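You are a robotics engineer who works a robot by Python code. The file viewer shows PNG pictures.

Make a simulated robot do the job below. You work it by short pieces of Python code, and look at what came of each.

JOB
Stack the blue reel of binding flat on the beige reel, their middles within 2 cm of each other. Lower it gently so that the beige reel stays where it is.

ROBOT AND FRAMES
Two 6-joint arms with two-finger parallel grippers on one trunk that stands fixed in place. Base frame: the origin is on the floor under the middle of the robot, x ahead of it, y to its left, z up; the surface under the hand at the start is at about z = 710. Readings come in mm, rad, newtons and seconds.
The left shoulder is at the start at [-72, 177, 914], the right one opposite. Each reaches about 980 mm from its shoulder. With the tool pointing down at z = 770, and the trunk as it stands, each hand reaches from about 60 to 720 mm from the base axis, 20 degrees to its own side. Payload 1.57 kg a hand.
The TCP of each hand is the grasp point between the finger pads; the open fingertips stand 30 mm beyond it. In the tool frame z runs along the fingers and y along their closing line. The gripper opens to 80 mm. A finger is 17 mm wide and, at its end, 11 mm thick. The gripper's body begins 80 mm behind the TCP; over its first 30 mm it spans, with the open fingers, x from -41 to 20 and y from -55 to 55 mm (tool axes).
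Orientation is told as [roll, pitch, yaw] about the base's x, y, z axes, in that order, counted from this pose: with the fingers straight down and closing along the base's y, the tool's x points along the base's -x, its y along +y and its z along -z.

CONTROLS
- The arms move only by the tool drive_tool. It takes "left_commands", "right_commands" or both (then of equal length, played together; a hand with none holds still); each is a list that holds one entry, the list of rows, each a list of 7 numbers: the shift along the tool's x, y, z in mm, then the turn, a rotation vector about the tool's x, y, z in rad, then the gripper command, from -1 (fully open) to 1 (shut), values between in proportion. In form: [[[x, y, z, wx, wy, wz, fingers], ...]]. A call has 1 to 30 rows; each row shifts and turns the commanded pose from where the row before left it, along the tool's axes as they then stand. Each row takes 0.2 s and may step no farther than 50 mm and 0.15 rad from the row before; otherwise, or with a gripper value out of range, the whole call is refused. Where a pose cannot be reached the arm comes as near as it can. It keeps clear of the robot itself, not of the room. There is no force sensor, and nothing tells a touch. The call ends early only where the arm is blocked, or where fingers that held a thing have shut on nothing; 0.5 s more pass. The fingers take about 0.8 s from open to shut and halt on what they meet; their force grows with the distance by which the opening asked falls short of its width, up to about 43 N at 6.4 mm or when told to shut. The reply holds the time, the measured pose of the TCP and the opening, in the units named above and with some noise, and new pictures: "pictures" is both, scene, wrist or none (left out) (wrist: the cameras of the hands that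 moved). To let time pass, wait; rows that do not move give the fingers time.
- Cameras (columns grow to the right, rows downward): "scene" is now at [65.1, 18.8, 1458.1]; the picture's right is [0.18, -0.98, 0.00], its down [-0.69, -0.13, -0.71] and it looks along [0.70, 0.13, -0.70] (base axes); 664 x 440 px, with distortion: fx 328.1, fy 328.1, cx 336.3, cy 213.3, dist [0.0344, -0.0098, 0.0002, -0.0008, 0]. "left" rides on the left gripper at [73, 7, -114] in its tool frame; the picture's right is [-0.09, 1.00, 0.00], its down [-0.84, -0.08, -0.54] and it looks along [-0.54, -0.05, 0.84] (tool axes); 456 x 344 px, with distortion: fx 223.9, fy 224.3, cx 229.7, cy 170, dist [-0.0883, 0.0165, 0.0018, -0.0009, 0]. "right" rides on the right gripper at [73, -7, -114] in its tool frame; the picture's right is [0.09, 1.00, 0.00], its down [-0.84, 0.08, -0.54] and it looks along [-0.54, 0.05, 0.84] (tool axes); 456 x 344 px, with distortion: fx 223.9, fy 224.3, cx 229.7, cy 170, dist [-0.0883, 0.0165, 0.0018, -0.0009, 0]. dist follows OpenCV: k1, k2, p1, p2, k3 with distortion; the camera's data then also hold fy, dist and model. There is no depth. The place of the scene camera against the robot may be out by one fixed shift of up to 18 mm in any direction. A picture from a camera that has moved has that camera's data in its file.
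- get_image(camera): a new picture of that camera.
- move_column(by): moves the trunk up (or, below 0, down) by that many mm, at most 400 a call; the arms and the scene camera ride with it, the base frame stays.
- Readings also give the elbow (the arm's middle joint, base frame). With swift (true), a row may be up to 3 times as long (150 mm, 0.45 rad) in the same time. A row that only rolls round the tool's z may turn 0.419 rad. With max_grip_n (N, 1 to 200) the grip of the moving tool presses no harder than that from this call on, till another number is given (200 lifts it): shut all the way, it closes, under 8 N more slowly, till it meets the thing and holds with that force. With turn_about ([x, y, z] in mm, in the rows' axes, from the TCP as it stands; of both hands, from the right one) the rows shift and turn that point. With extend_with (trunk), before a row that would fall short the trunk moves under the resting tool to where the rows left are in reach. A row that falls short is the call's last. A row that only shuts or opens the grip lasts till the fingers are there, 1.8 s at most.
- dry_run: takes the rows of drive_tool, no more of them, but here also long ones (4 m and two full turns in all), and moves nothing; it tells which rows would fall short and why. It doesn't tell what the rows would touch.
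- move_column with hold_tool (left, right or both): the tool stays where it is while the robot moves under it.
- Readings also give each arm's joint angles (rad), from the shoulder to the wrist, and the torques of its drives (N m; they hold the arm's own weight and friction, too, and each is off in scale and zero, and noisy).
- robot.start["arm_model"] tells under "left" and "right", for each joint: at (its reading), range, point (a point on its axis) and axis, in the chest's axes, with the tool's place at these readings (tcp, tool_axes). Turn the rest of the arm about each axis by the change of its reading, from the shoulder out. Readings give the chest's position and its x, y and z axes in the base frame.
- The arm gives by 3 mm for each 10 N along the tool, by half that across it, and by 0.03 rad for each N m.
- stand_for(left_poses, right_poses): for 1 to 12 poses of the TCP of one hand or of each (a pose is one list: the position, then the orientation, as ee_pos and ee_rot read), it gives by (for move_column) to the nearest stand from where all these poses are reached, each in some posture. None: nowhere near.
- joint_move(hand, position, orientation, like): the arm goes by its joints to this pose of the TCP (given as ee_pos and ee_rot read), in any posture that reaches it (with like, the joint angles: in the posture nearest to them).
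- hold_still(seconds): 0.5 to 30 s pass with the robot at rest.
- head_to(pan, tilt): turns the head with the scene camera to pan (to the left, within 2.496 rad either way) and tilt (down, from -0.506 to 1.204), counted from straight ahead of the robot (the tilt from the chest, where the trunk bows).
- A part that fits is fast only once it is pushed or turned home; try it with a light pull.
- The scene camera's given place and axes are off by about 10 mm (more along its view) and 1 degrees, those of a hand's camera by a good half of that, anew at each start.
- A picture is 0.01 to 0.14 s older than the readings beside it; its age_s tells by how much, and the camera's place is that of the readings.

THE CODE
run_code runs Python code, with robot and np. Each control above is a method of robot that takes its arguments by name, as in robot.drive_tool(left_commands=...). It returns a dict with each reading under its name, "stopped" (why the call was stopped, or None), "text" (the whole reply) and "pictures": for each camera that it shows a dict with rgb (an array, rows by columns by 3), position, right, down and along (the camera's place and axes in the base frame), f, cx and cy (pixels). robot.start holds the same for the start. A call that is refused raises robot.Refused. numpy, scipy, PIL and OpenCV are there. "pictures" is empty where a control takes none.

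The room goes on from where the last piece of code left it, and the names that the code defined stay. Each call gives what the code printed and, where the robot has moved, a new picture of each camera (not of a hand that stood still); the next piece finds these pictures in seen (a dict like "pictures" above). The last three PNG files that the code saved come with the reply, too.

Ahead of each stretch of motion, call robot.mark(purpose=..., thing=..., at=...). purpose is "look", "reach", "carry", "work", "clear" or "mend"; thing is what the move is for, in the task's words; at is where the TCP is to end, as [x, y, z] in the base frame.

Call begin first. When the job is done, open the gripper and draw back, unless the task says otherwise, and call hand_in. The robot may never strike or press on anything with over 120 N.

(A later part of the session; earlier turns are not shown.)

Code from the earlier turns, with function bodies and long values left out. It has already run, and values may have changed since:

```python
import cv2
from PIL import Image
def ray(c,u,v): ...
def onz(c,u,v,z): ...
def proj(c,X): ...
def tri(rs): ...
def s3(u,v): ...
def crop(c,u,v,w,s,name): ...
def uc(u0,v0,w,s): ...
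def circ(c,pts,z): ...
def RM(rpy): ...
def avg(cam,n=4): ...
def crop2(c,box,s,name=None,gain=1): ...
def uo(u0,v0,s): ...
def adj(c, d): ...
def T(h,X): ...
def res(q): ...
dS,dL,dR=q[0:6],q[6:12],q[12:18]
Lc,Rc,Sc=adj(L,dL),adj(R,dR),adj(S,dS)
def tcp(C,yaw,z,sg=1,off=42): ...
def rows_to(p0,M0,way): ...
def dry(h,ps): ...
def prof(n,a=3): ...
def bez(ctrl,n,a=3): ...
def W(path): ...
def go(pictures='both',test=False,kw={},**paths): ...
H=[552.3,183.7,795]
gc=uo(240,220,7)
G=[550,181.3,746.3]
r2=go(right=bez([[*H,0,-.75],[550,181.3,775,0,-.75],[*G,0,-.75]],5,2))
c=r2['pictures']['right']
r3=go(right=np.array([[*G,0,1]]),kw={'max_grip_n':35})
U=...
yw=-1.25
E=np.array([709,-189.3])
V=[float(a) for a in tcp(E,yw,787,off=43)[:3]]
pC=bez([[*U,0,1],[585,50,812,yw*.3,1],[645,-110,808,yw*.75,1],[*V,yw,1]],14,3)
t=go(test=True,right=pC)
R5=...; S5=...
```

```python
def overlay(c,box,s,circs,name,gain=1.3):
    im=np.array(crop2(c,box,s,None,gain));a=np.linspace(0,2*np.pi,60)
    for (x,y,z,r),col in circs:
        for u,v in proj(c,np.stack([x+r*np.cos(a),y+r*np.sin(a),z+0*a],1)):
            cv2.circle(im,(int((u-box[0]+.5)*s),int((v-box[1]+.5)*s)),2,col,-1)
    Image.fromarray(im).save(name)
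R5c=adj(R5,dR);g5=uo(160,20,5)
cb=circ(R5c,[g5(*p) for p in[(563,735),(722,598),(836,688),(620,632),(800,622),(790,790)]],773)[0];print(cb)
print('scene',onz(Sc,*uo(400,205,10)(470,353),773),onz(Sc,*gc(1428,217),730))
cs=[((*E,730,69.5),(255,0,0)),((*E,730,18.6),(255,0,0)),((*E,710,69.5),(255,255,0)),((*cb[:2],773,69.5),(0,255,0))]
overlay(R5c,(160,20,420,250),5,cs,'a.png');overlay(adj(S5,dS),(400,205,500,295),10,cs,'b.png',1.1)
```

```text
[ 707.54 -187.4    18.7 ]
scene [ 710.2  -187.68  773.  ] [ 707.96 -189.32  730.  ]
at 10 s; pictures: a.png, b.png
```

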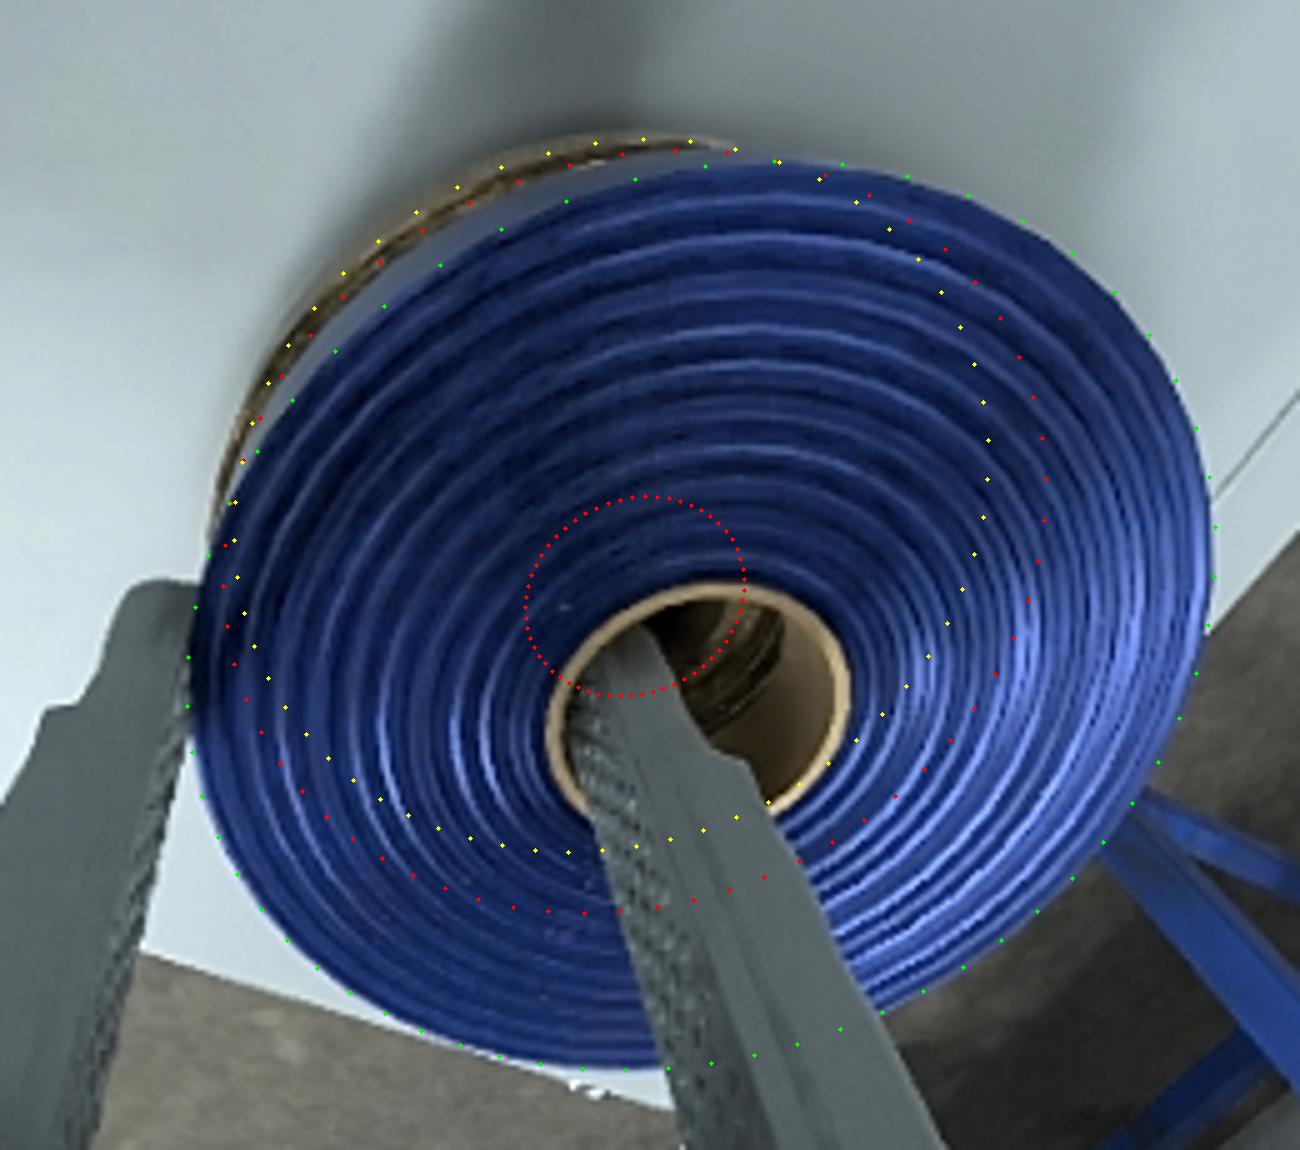

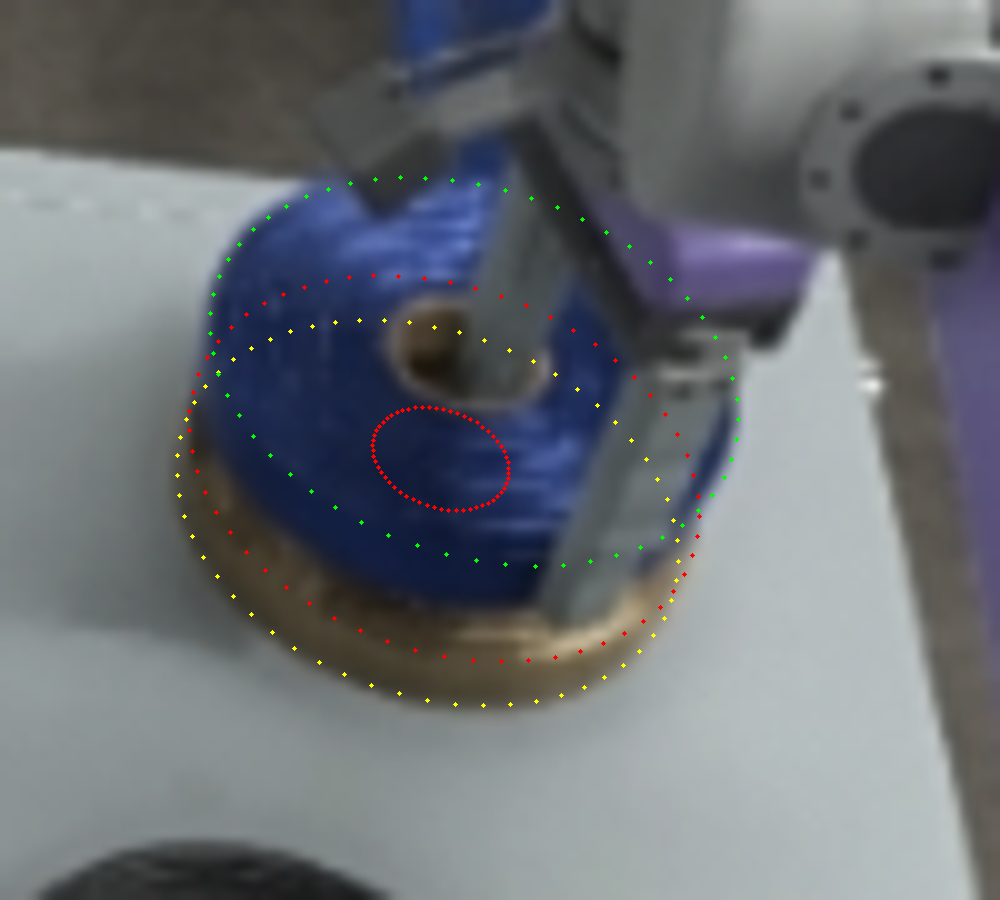

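```python
D=[V[0]-2.5,V[1]-.5,763.3]
robot.mark(purpose='carry',thing='blue reel of binding',at=D)
zs=[783,777,772,768.5,766,764.4,763.3];fs=[.4,.8,1,1,1,1,1]
r6=go(right=np.array([[V[0]+f*(D[0]-V[0]),V[1]+f*(D[1]-V[1]),z,yw,1] for z,f in zip(zs,fs)]))
R6=avg('right',3);L6=avg('left',3);S6=avg('scene',3)
crop2(R6,(160,20,420,250),5,'a.png',1.3);crop2(L6,(30,210,130,310),9,'b.png',1.3);crop2(S6,(400,205,500,295),10,'c.png',1.1)
```

```text
t: 11.7
left_ee_pos: [317.5, 223.2, 944.9]
left_ee_rot: [0.0, 0.0, 0.001]
left_opening: 79.7
left_joint angles: [0.133, -0.22, 0.0, 1.627, 0.024, 1.388, -0.134]
left_joint torques: [-0.45, -9.06, -1.22, -11.39, 0.12, -0.01, -0.2]
left_elbow: [-87.8, 165.3, 1257.2]
right_ee_pos: [665.7, -203.4, 765.3]
right_ee_rot: [0.0, -0.001, -1.251]
right_opening: 53.3
right_joint angles: [0.037, 1.056, 0.0, 1.459, 0.007, 1.388, 1.213]
right_joint torques: [-0.36, -28.51, 0.72, -11.54, 0.12, 0.46, -0.14]
right_elbow: [250.6, -185.1, 1026.5]
right joints allow a turn about the tool's z of: [1.745, -4.189]
trunk travel left (down, up): [-197.0, 131.0]
chest position: [-101.7, 0.2, 920.4]
chest axes: [[0.9832, 0.0, -0.1823], [0.0, 1.0, -0.0001], [0.1823, 0.0001, 0.9832]]
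head pan, tilt: [0.18, 0.777]
right [array([ 637. , -134.5,  880.2]), array([ 637. , -134.5,  880.2]), array([ 637. , -134.5,  880.2])]
left [array([ 245.7,  228.1, 1060. ]), array([ 245.7,  228.1, 1060. ]), array([ 245.7,  228.1, 1060. ])]
scene [array([  64.9,   19. , 1458.2]), array([  64.9,   19. , 1458.2]), array([  64.9,   19. , 1458.2])]
at 12 s; pictures: scene, right, a.png, b.png, c.png
```

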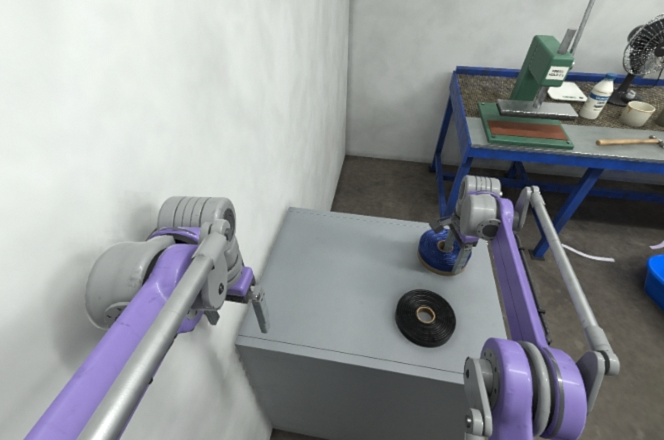

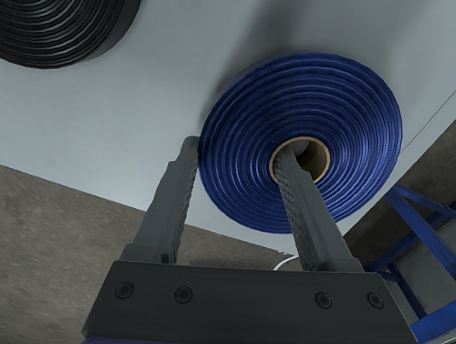

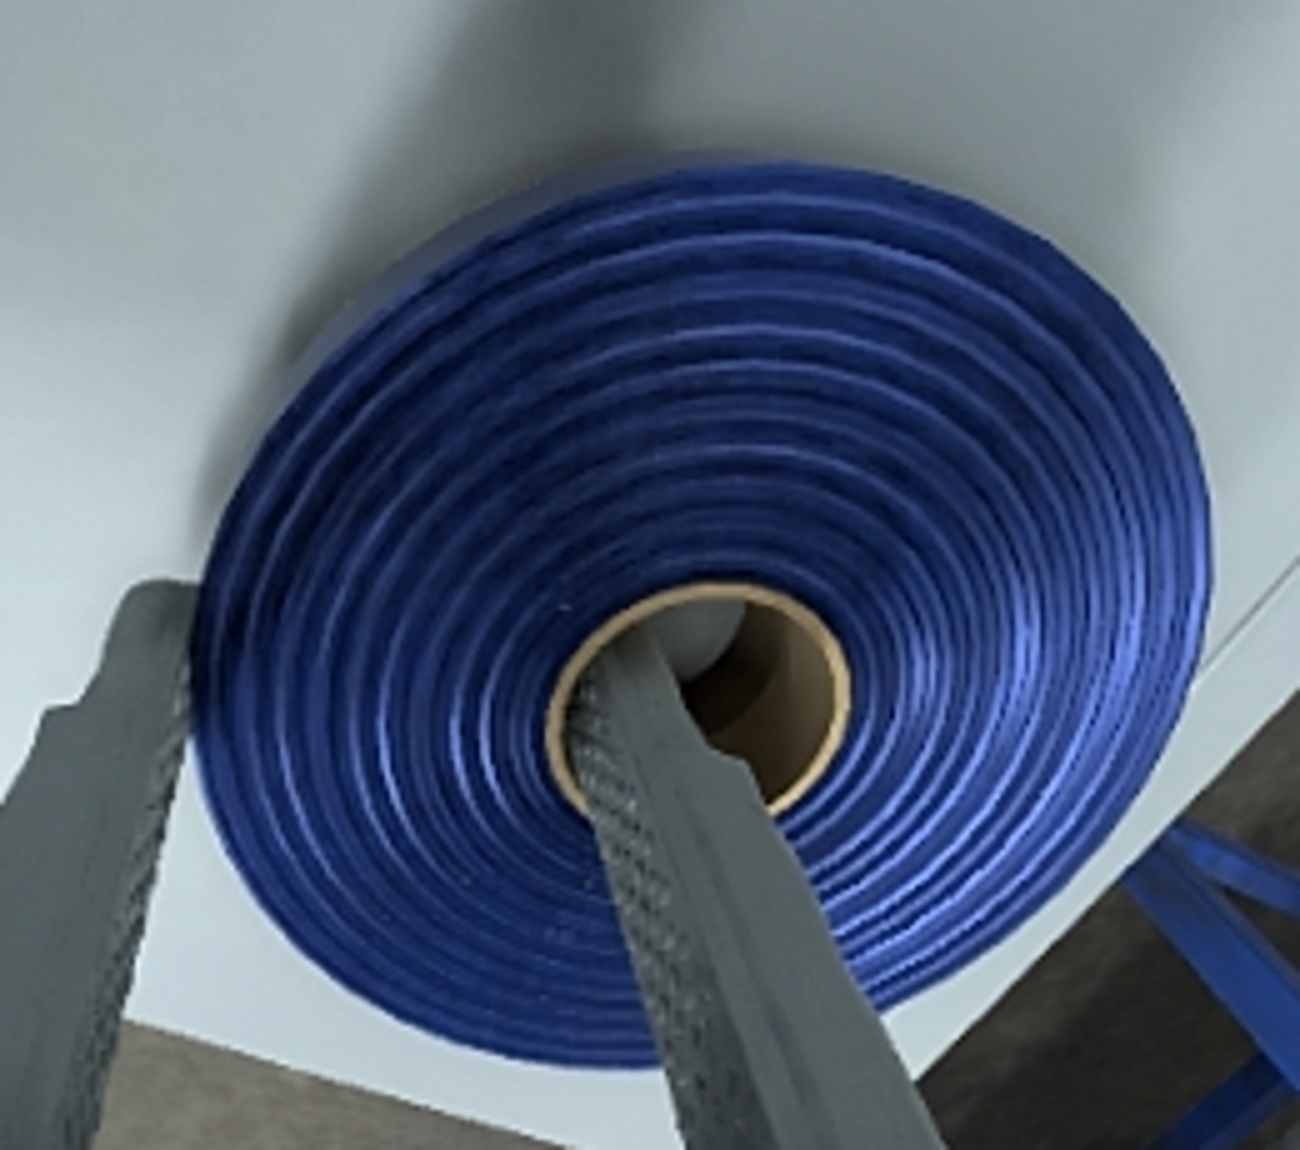

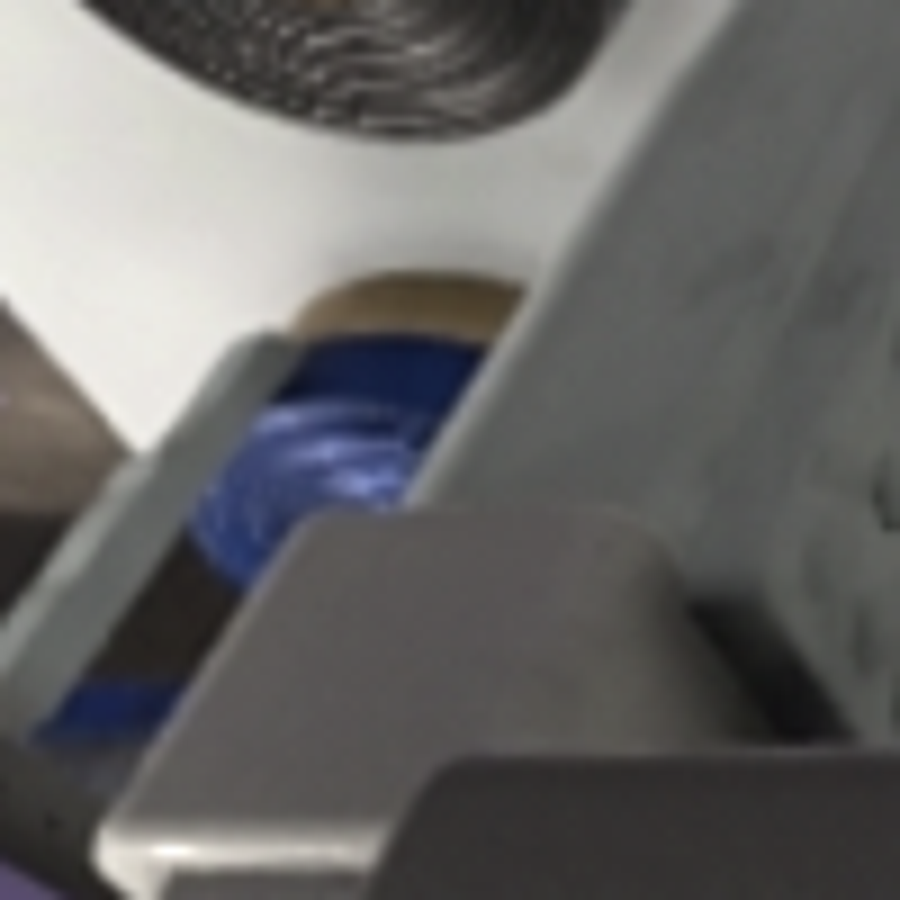

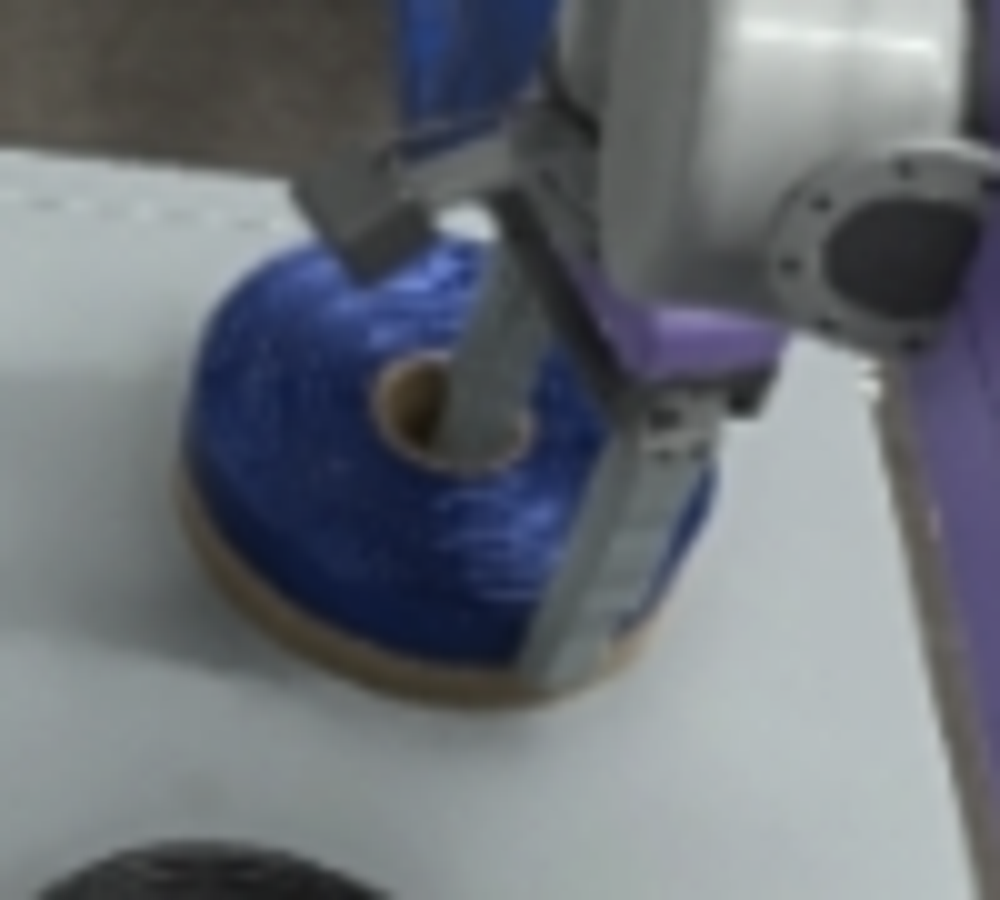

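```python
F=[605,-215,885]
robot.mark(purpose='clear',thing='blue reel of binding',at=F)
r7=go(right=np.array([[*D,yw,-.72]]),pictures=None)
if r7['right_opening']>64:
    x,y=D[:2]
    r8=go(right=np.array([[x,y,773,yw,-.72],[x,y,793,yw,-.72],[x-2,y,820,yw,-.72],[x-16,y-3,850,yw,-.72],[x-42,y-8,874,yw,-1],[*F,yw,-1]]))
    R8=avg('right',3);S8=avg('scene',3)
    crop2(R8,(0,0,456,344),3,'a.png',1.3)
    overlay(adj(S8,dS),(385,210,495,355),8,[((*E,710,69.5),(255,255,0)),((*E,751,69.5),(0,255,0)),((*E,751,18.6),(0,255,0)),((501.4,-133.4,729,18.6),(255,0,0))],'b.png',1.1)
```

```text
t: 12.4
left_ee_pos: [317.5, 223.2, 944.9]
left_ee_rot: [0.0, 0.0, 0.001]
left_opening: 79.7
left_joint angles: [0.133, -0.22, 0.0, 1.625, 0.024, 1.388, -0.134]
left_joint torques: [-0.48, -8.32, -1.47, -11.41, 0.12, 0.03, -0.19]
left_elbow: [-87.8, 165.3, 1257.2]
right_ee_pos: [666.0, -202.5, 762.3]
right_ee_rot: [0.0, -0.001, -1.251]
right_opening: 68.8
right_joint angles: [0.037, 1.061, 0.0, 1.463, 0.007, 1.388, 1.213]
right_joint torques: [-0.13, -31.6, 0.33, -14.9, 0.1, -0.15, -0.18]
right_elbow: [249.4, -185.8, 1023.2]
right joints allow a turn about the tool's z of: [1.745, -4.189]
trunk travel left (down, up): [-197.0, 131.0]
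chest position: [-101.7, 0.1, 920.3]
chest axes: [[0.9832, 0.0, -0.1823], [0.0, 1.0, -0.0001], [0.1823, 0.0001, 0.9832]]
head pan, tilt: [0.18, 0.777]
t: 14.1
left_ee_pos: [317.7, 223.1, 944.8]
left_ee_rot: [0.0, 0.001, 0.001]
left_opening: 79.7
left_joint angles: [0.133, -0.22, 0.0, 1.625, 0.024, 1.388, -0.134]
left_joint torques: [-0.99, -9.23, -1.2, -11.0, 0.09, -0.11, -0.18]
left_elbow: [-83.4, 166.6, 1259.0]
right_ee_pos: [605.1, -212.3, 883.9]
right_ee_rot: [0.002, -0.001, -1.251]
right_opening: 79.6
right_joint angles: [0.059, 0.689, 0.0, 1.428, 0.01, 1.386, 1.19]
right_joint torques: [-0.65, -27.3, 0.06, -14.89, -0.06, 0.03, -0.1]
right_elbow: [189.0, -189.0, 1135.2]
right joints allow a turn about the tool's z of: [1.745, -4.189]
trunk travel left (down, up): [-197.0, 131.0]
chest position: [-101.5, 0.1, 920.3]
chest axes: [[0.9832, 0.0, -0.1826], [0.0, 1.0, 0.0], [0.1826, 0.0, 0.9832]]
head pan, tilt: [0.18, 0.777]
right [array([ 575.3, -147.2,  998.5]), array([ 575.3, -147.2,  998.5]), array([ 575.3, -147.2,  998.5])]
scene [array([  65.2,   18.8, 1458.1]), array([  65.2,   18.8, 1458.1]), array([  65.2,   18.8, 1458.1])]
at 14 s; pictures: scene, right, a.png, b.png
```

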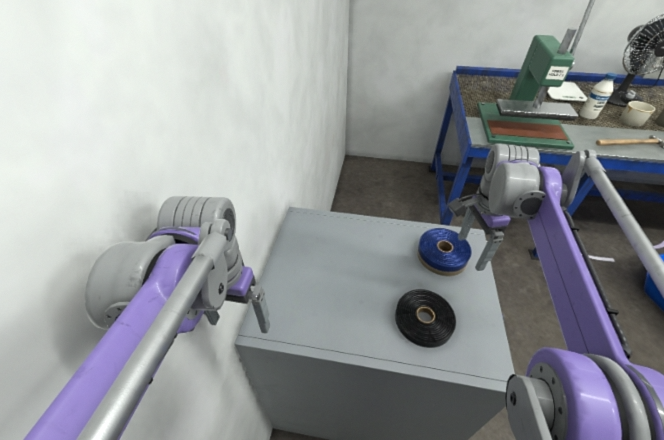

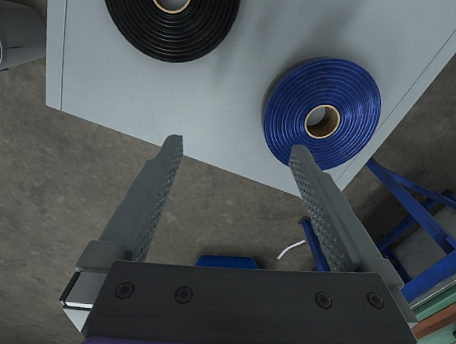

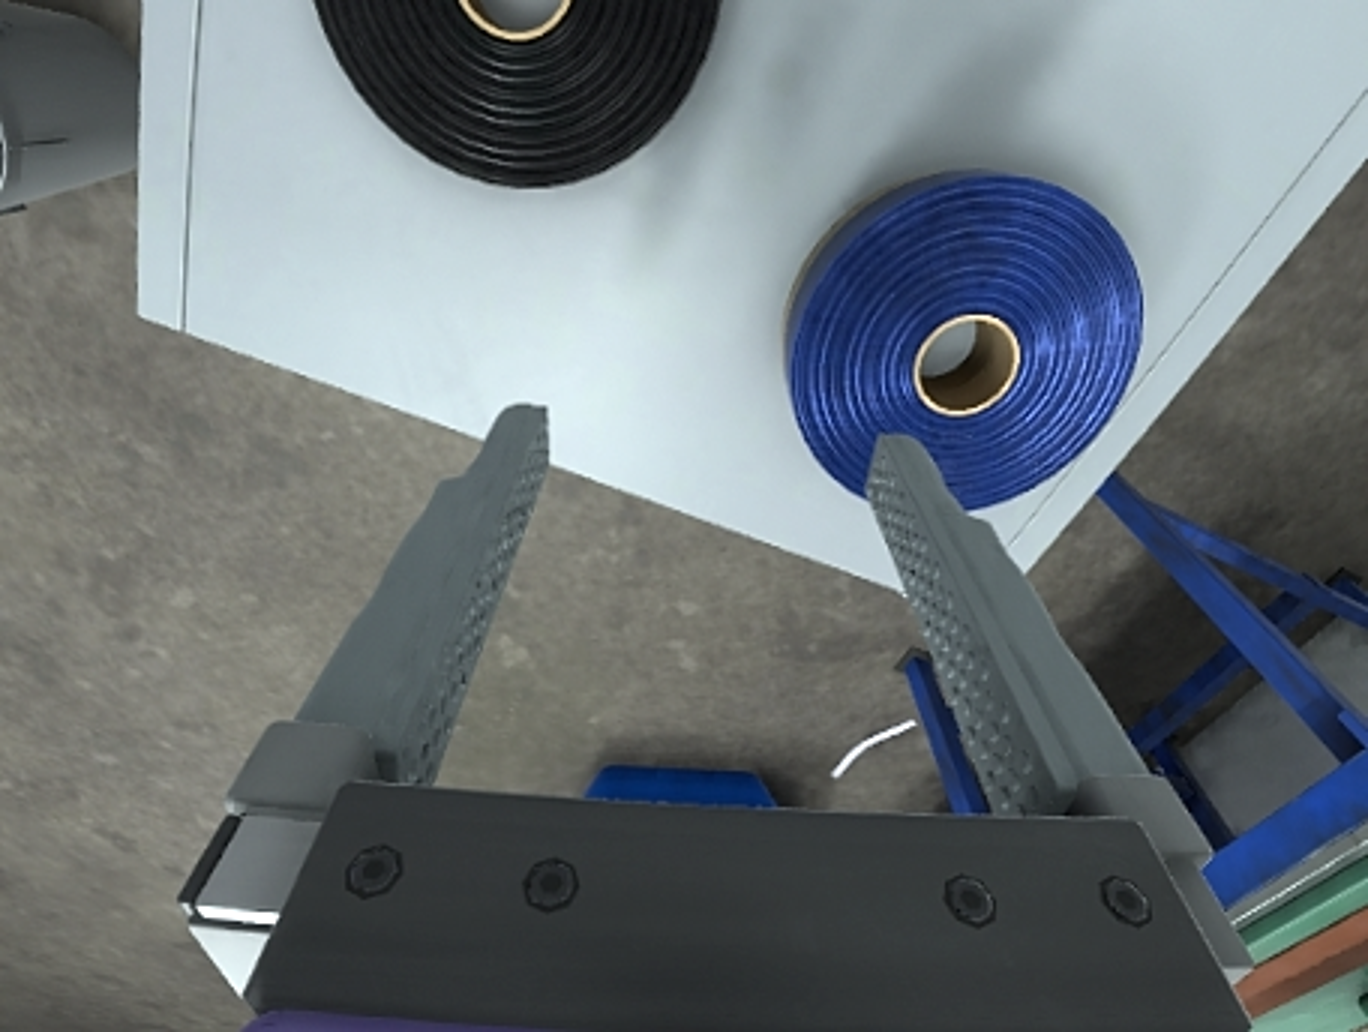

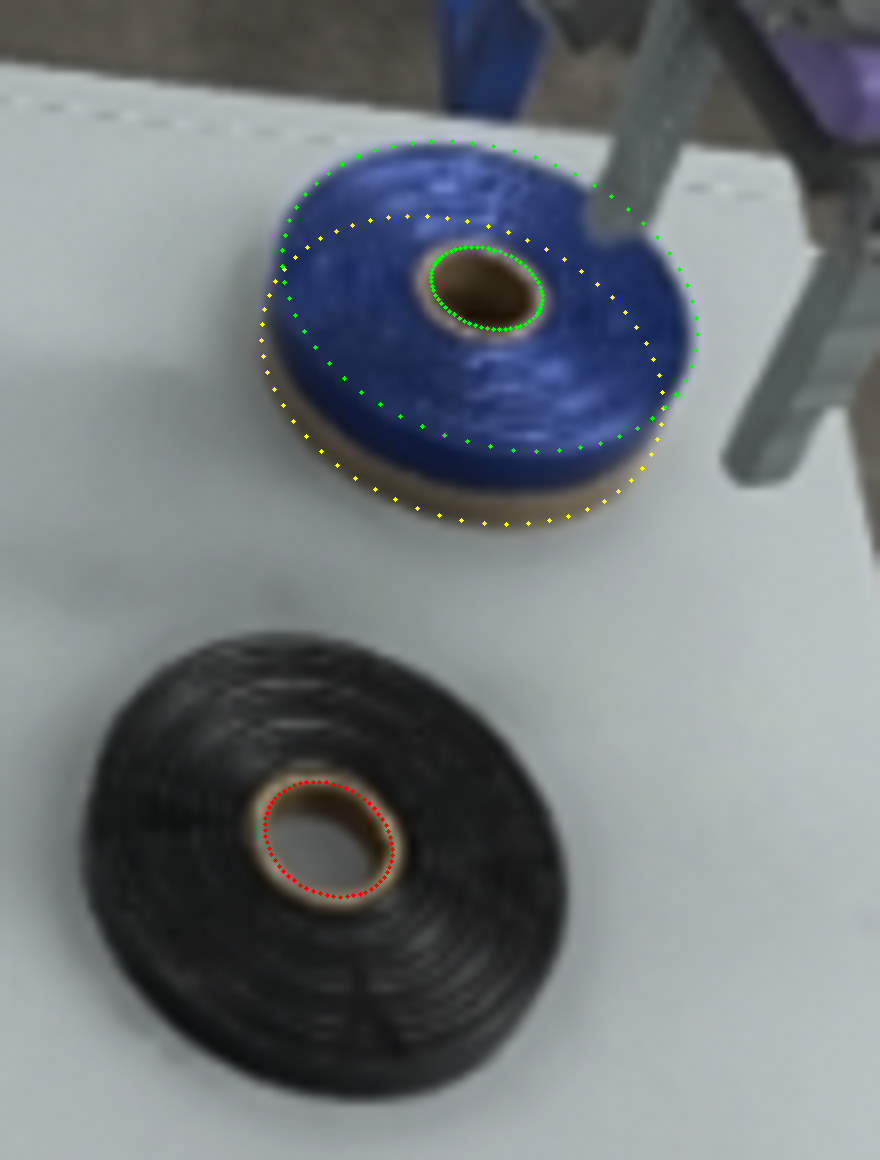

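Request:
hand_in()

```text
Handed in.
```

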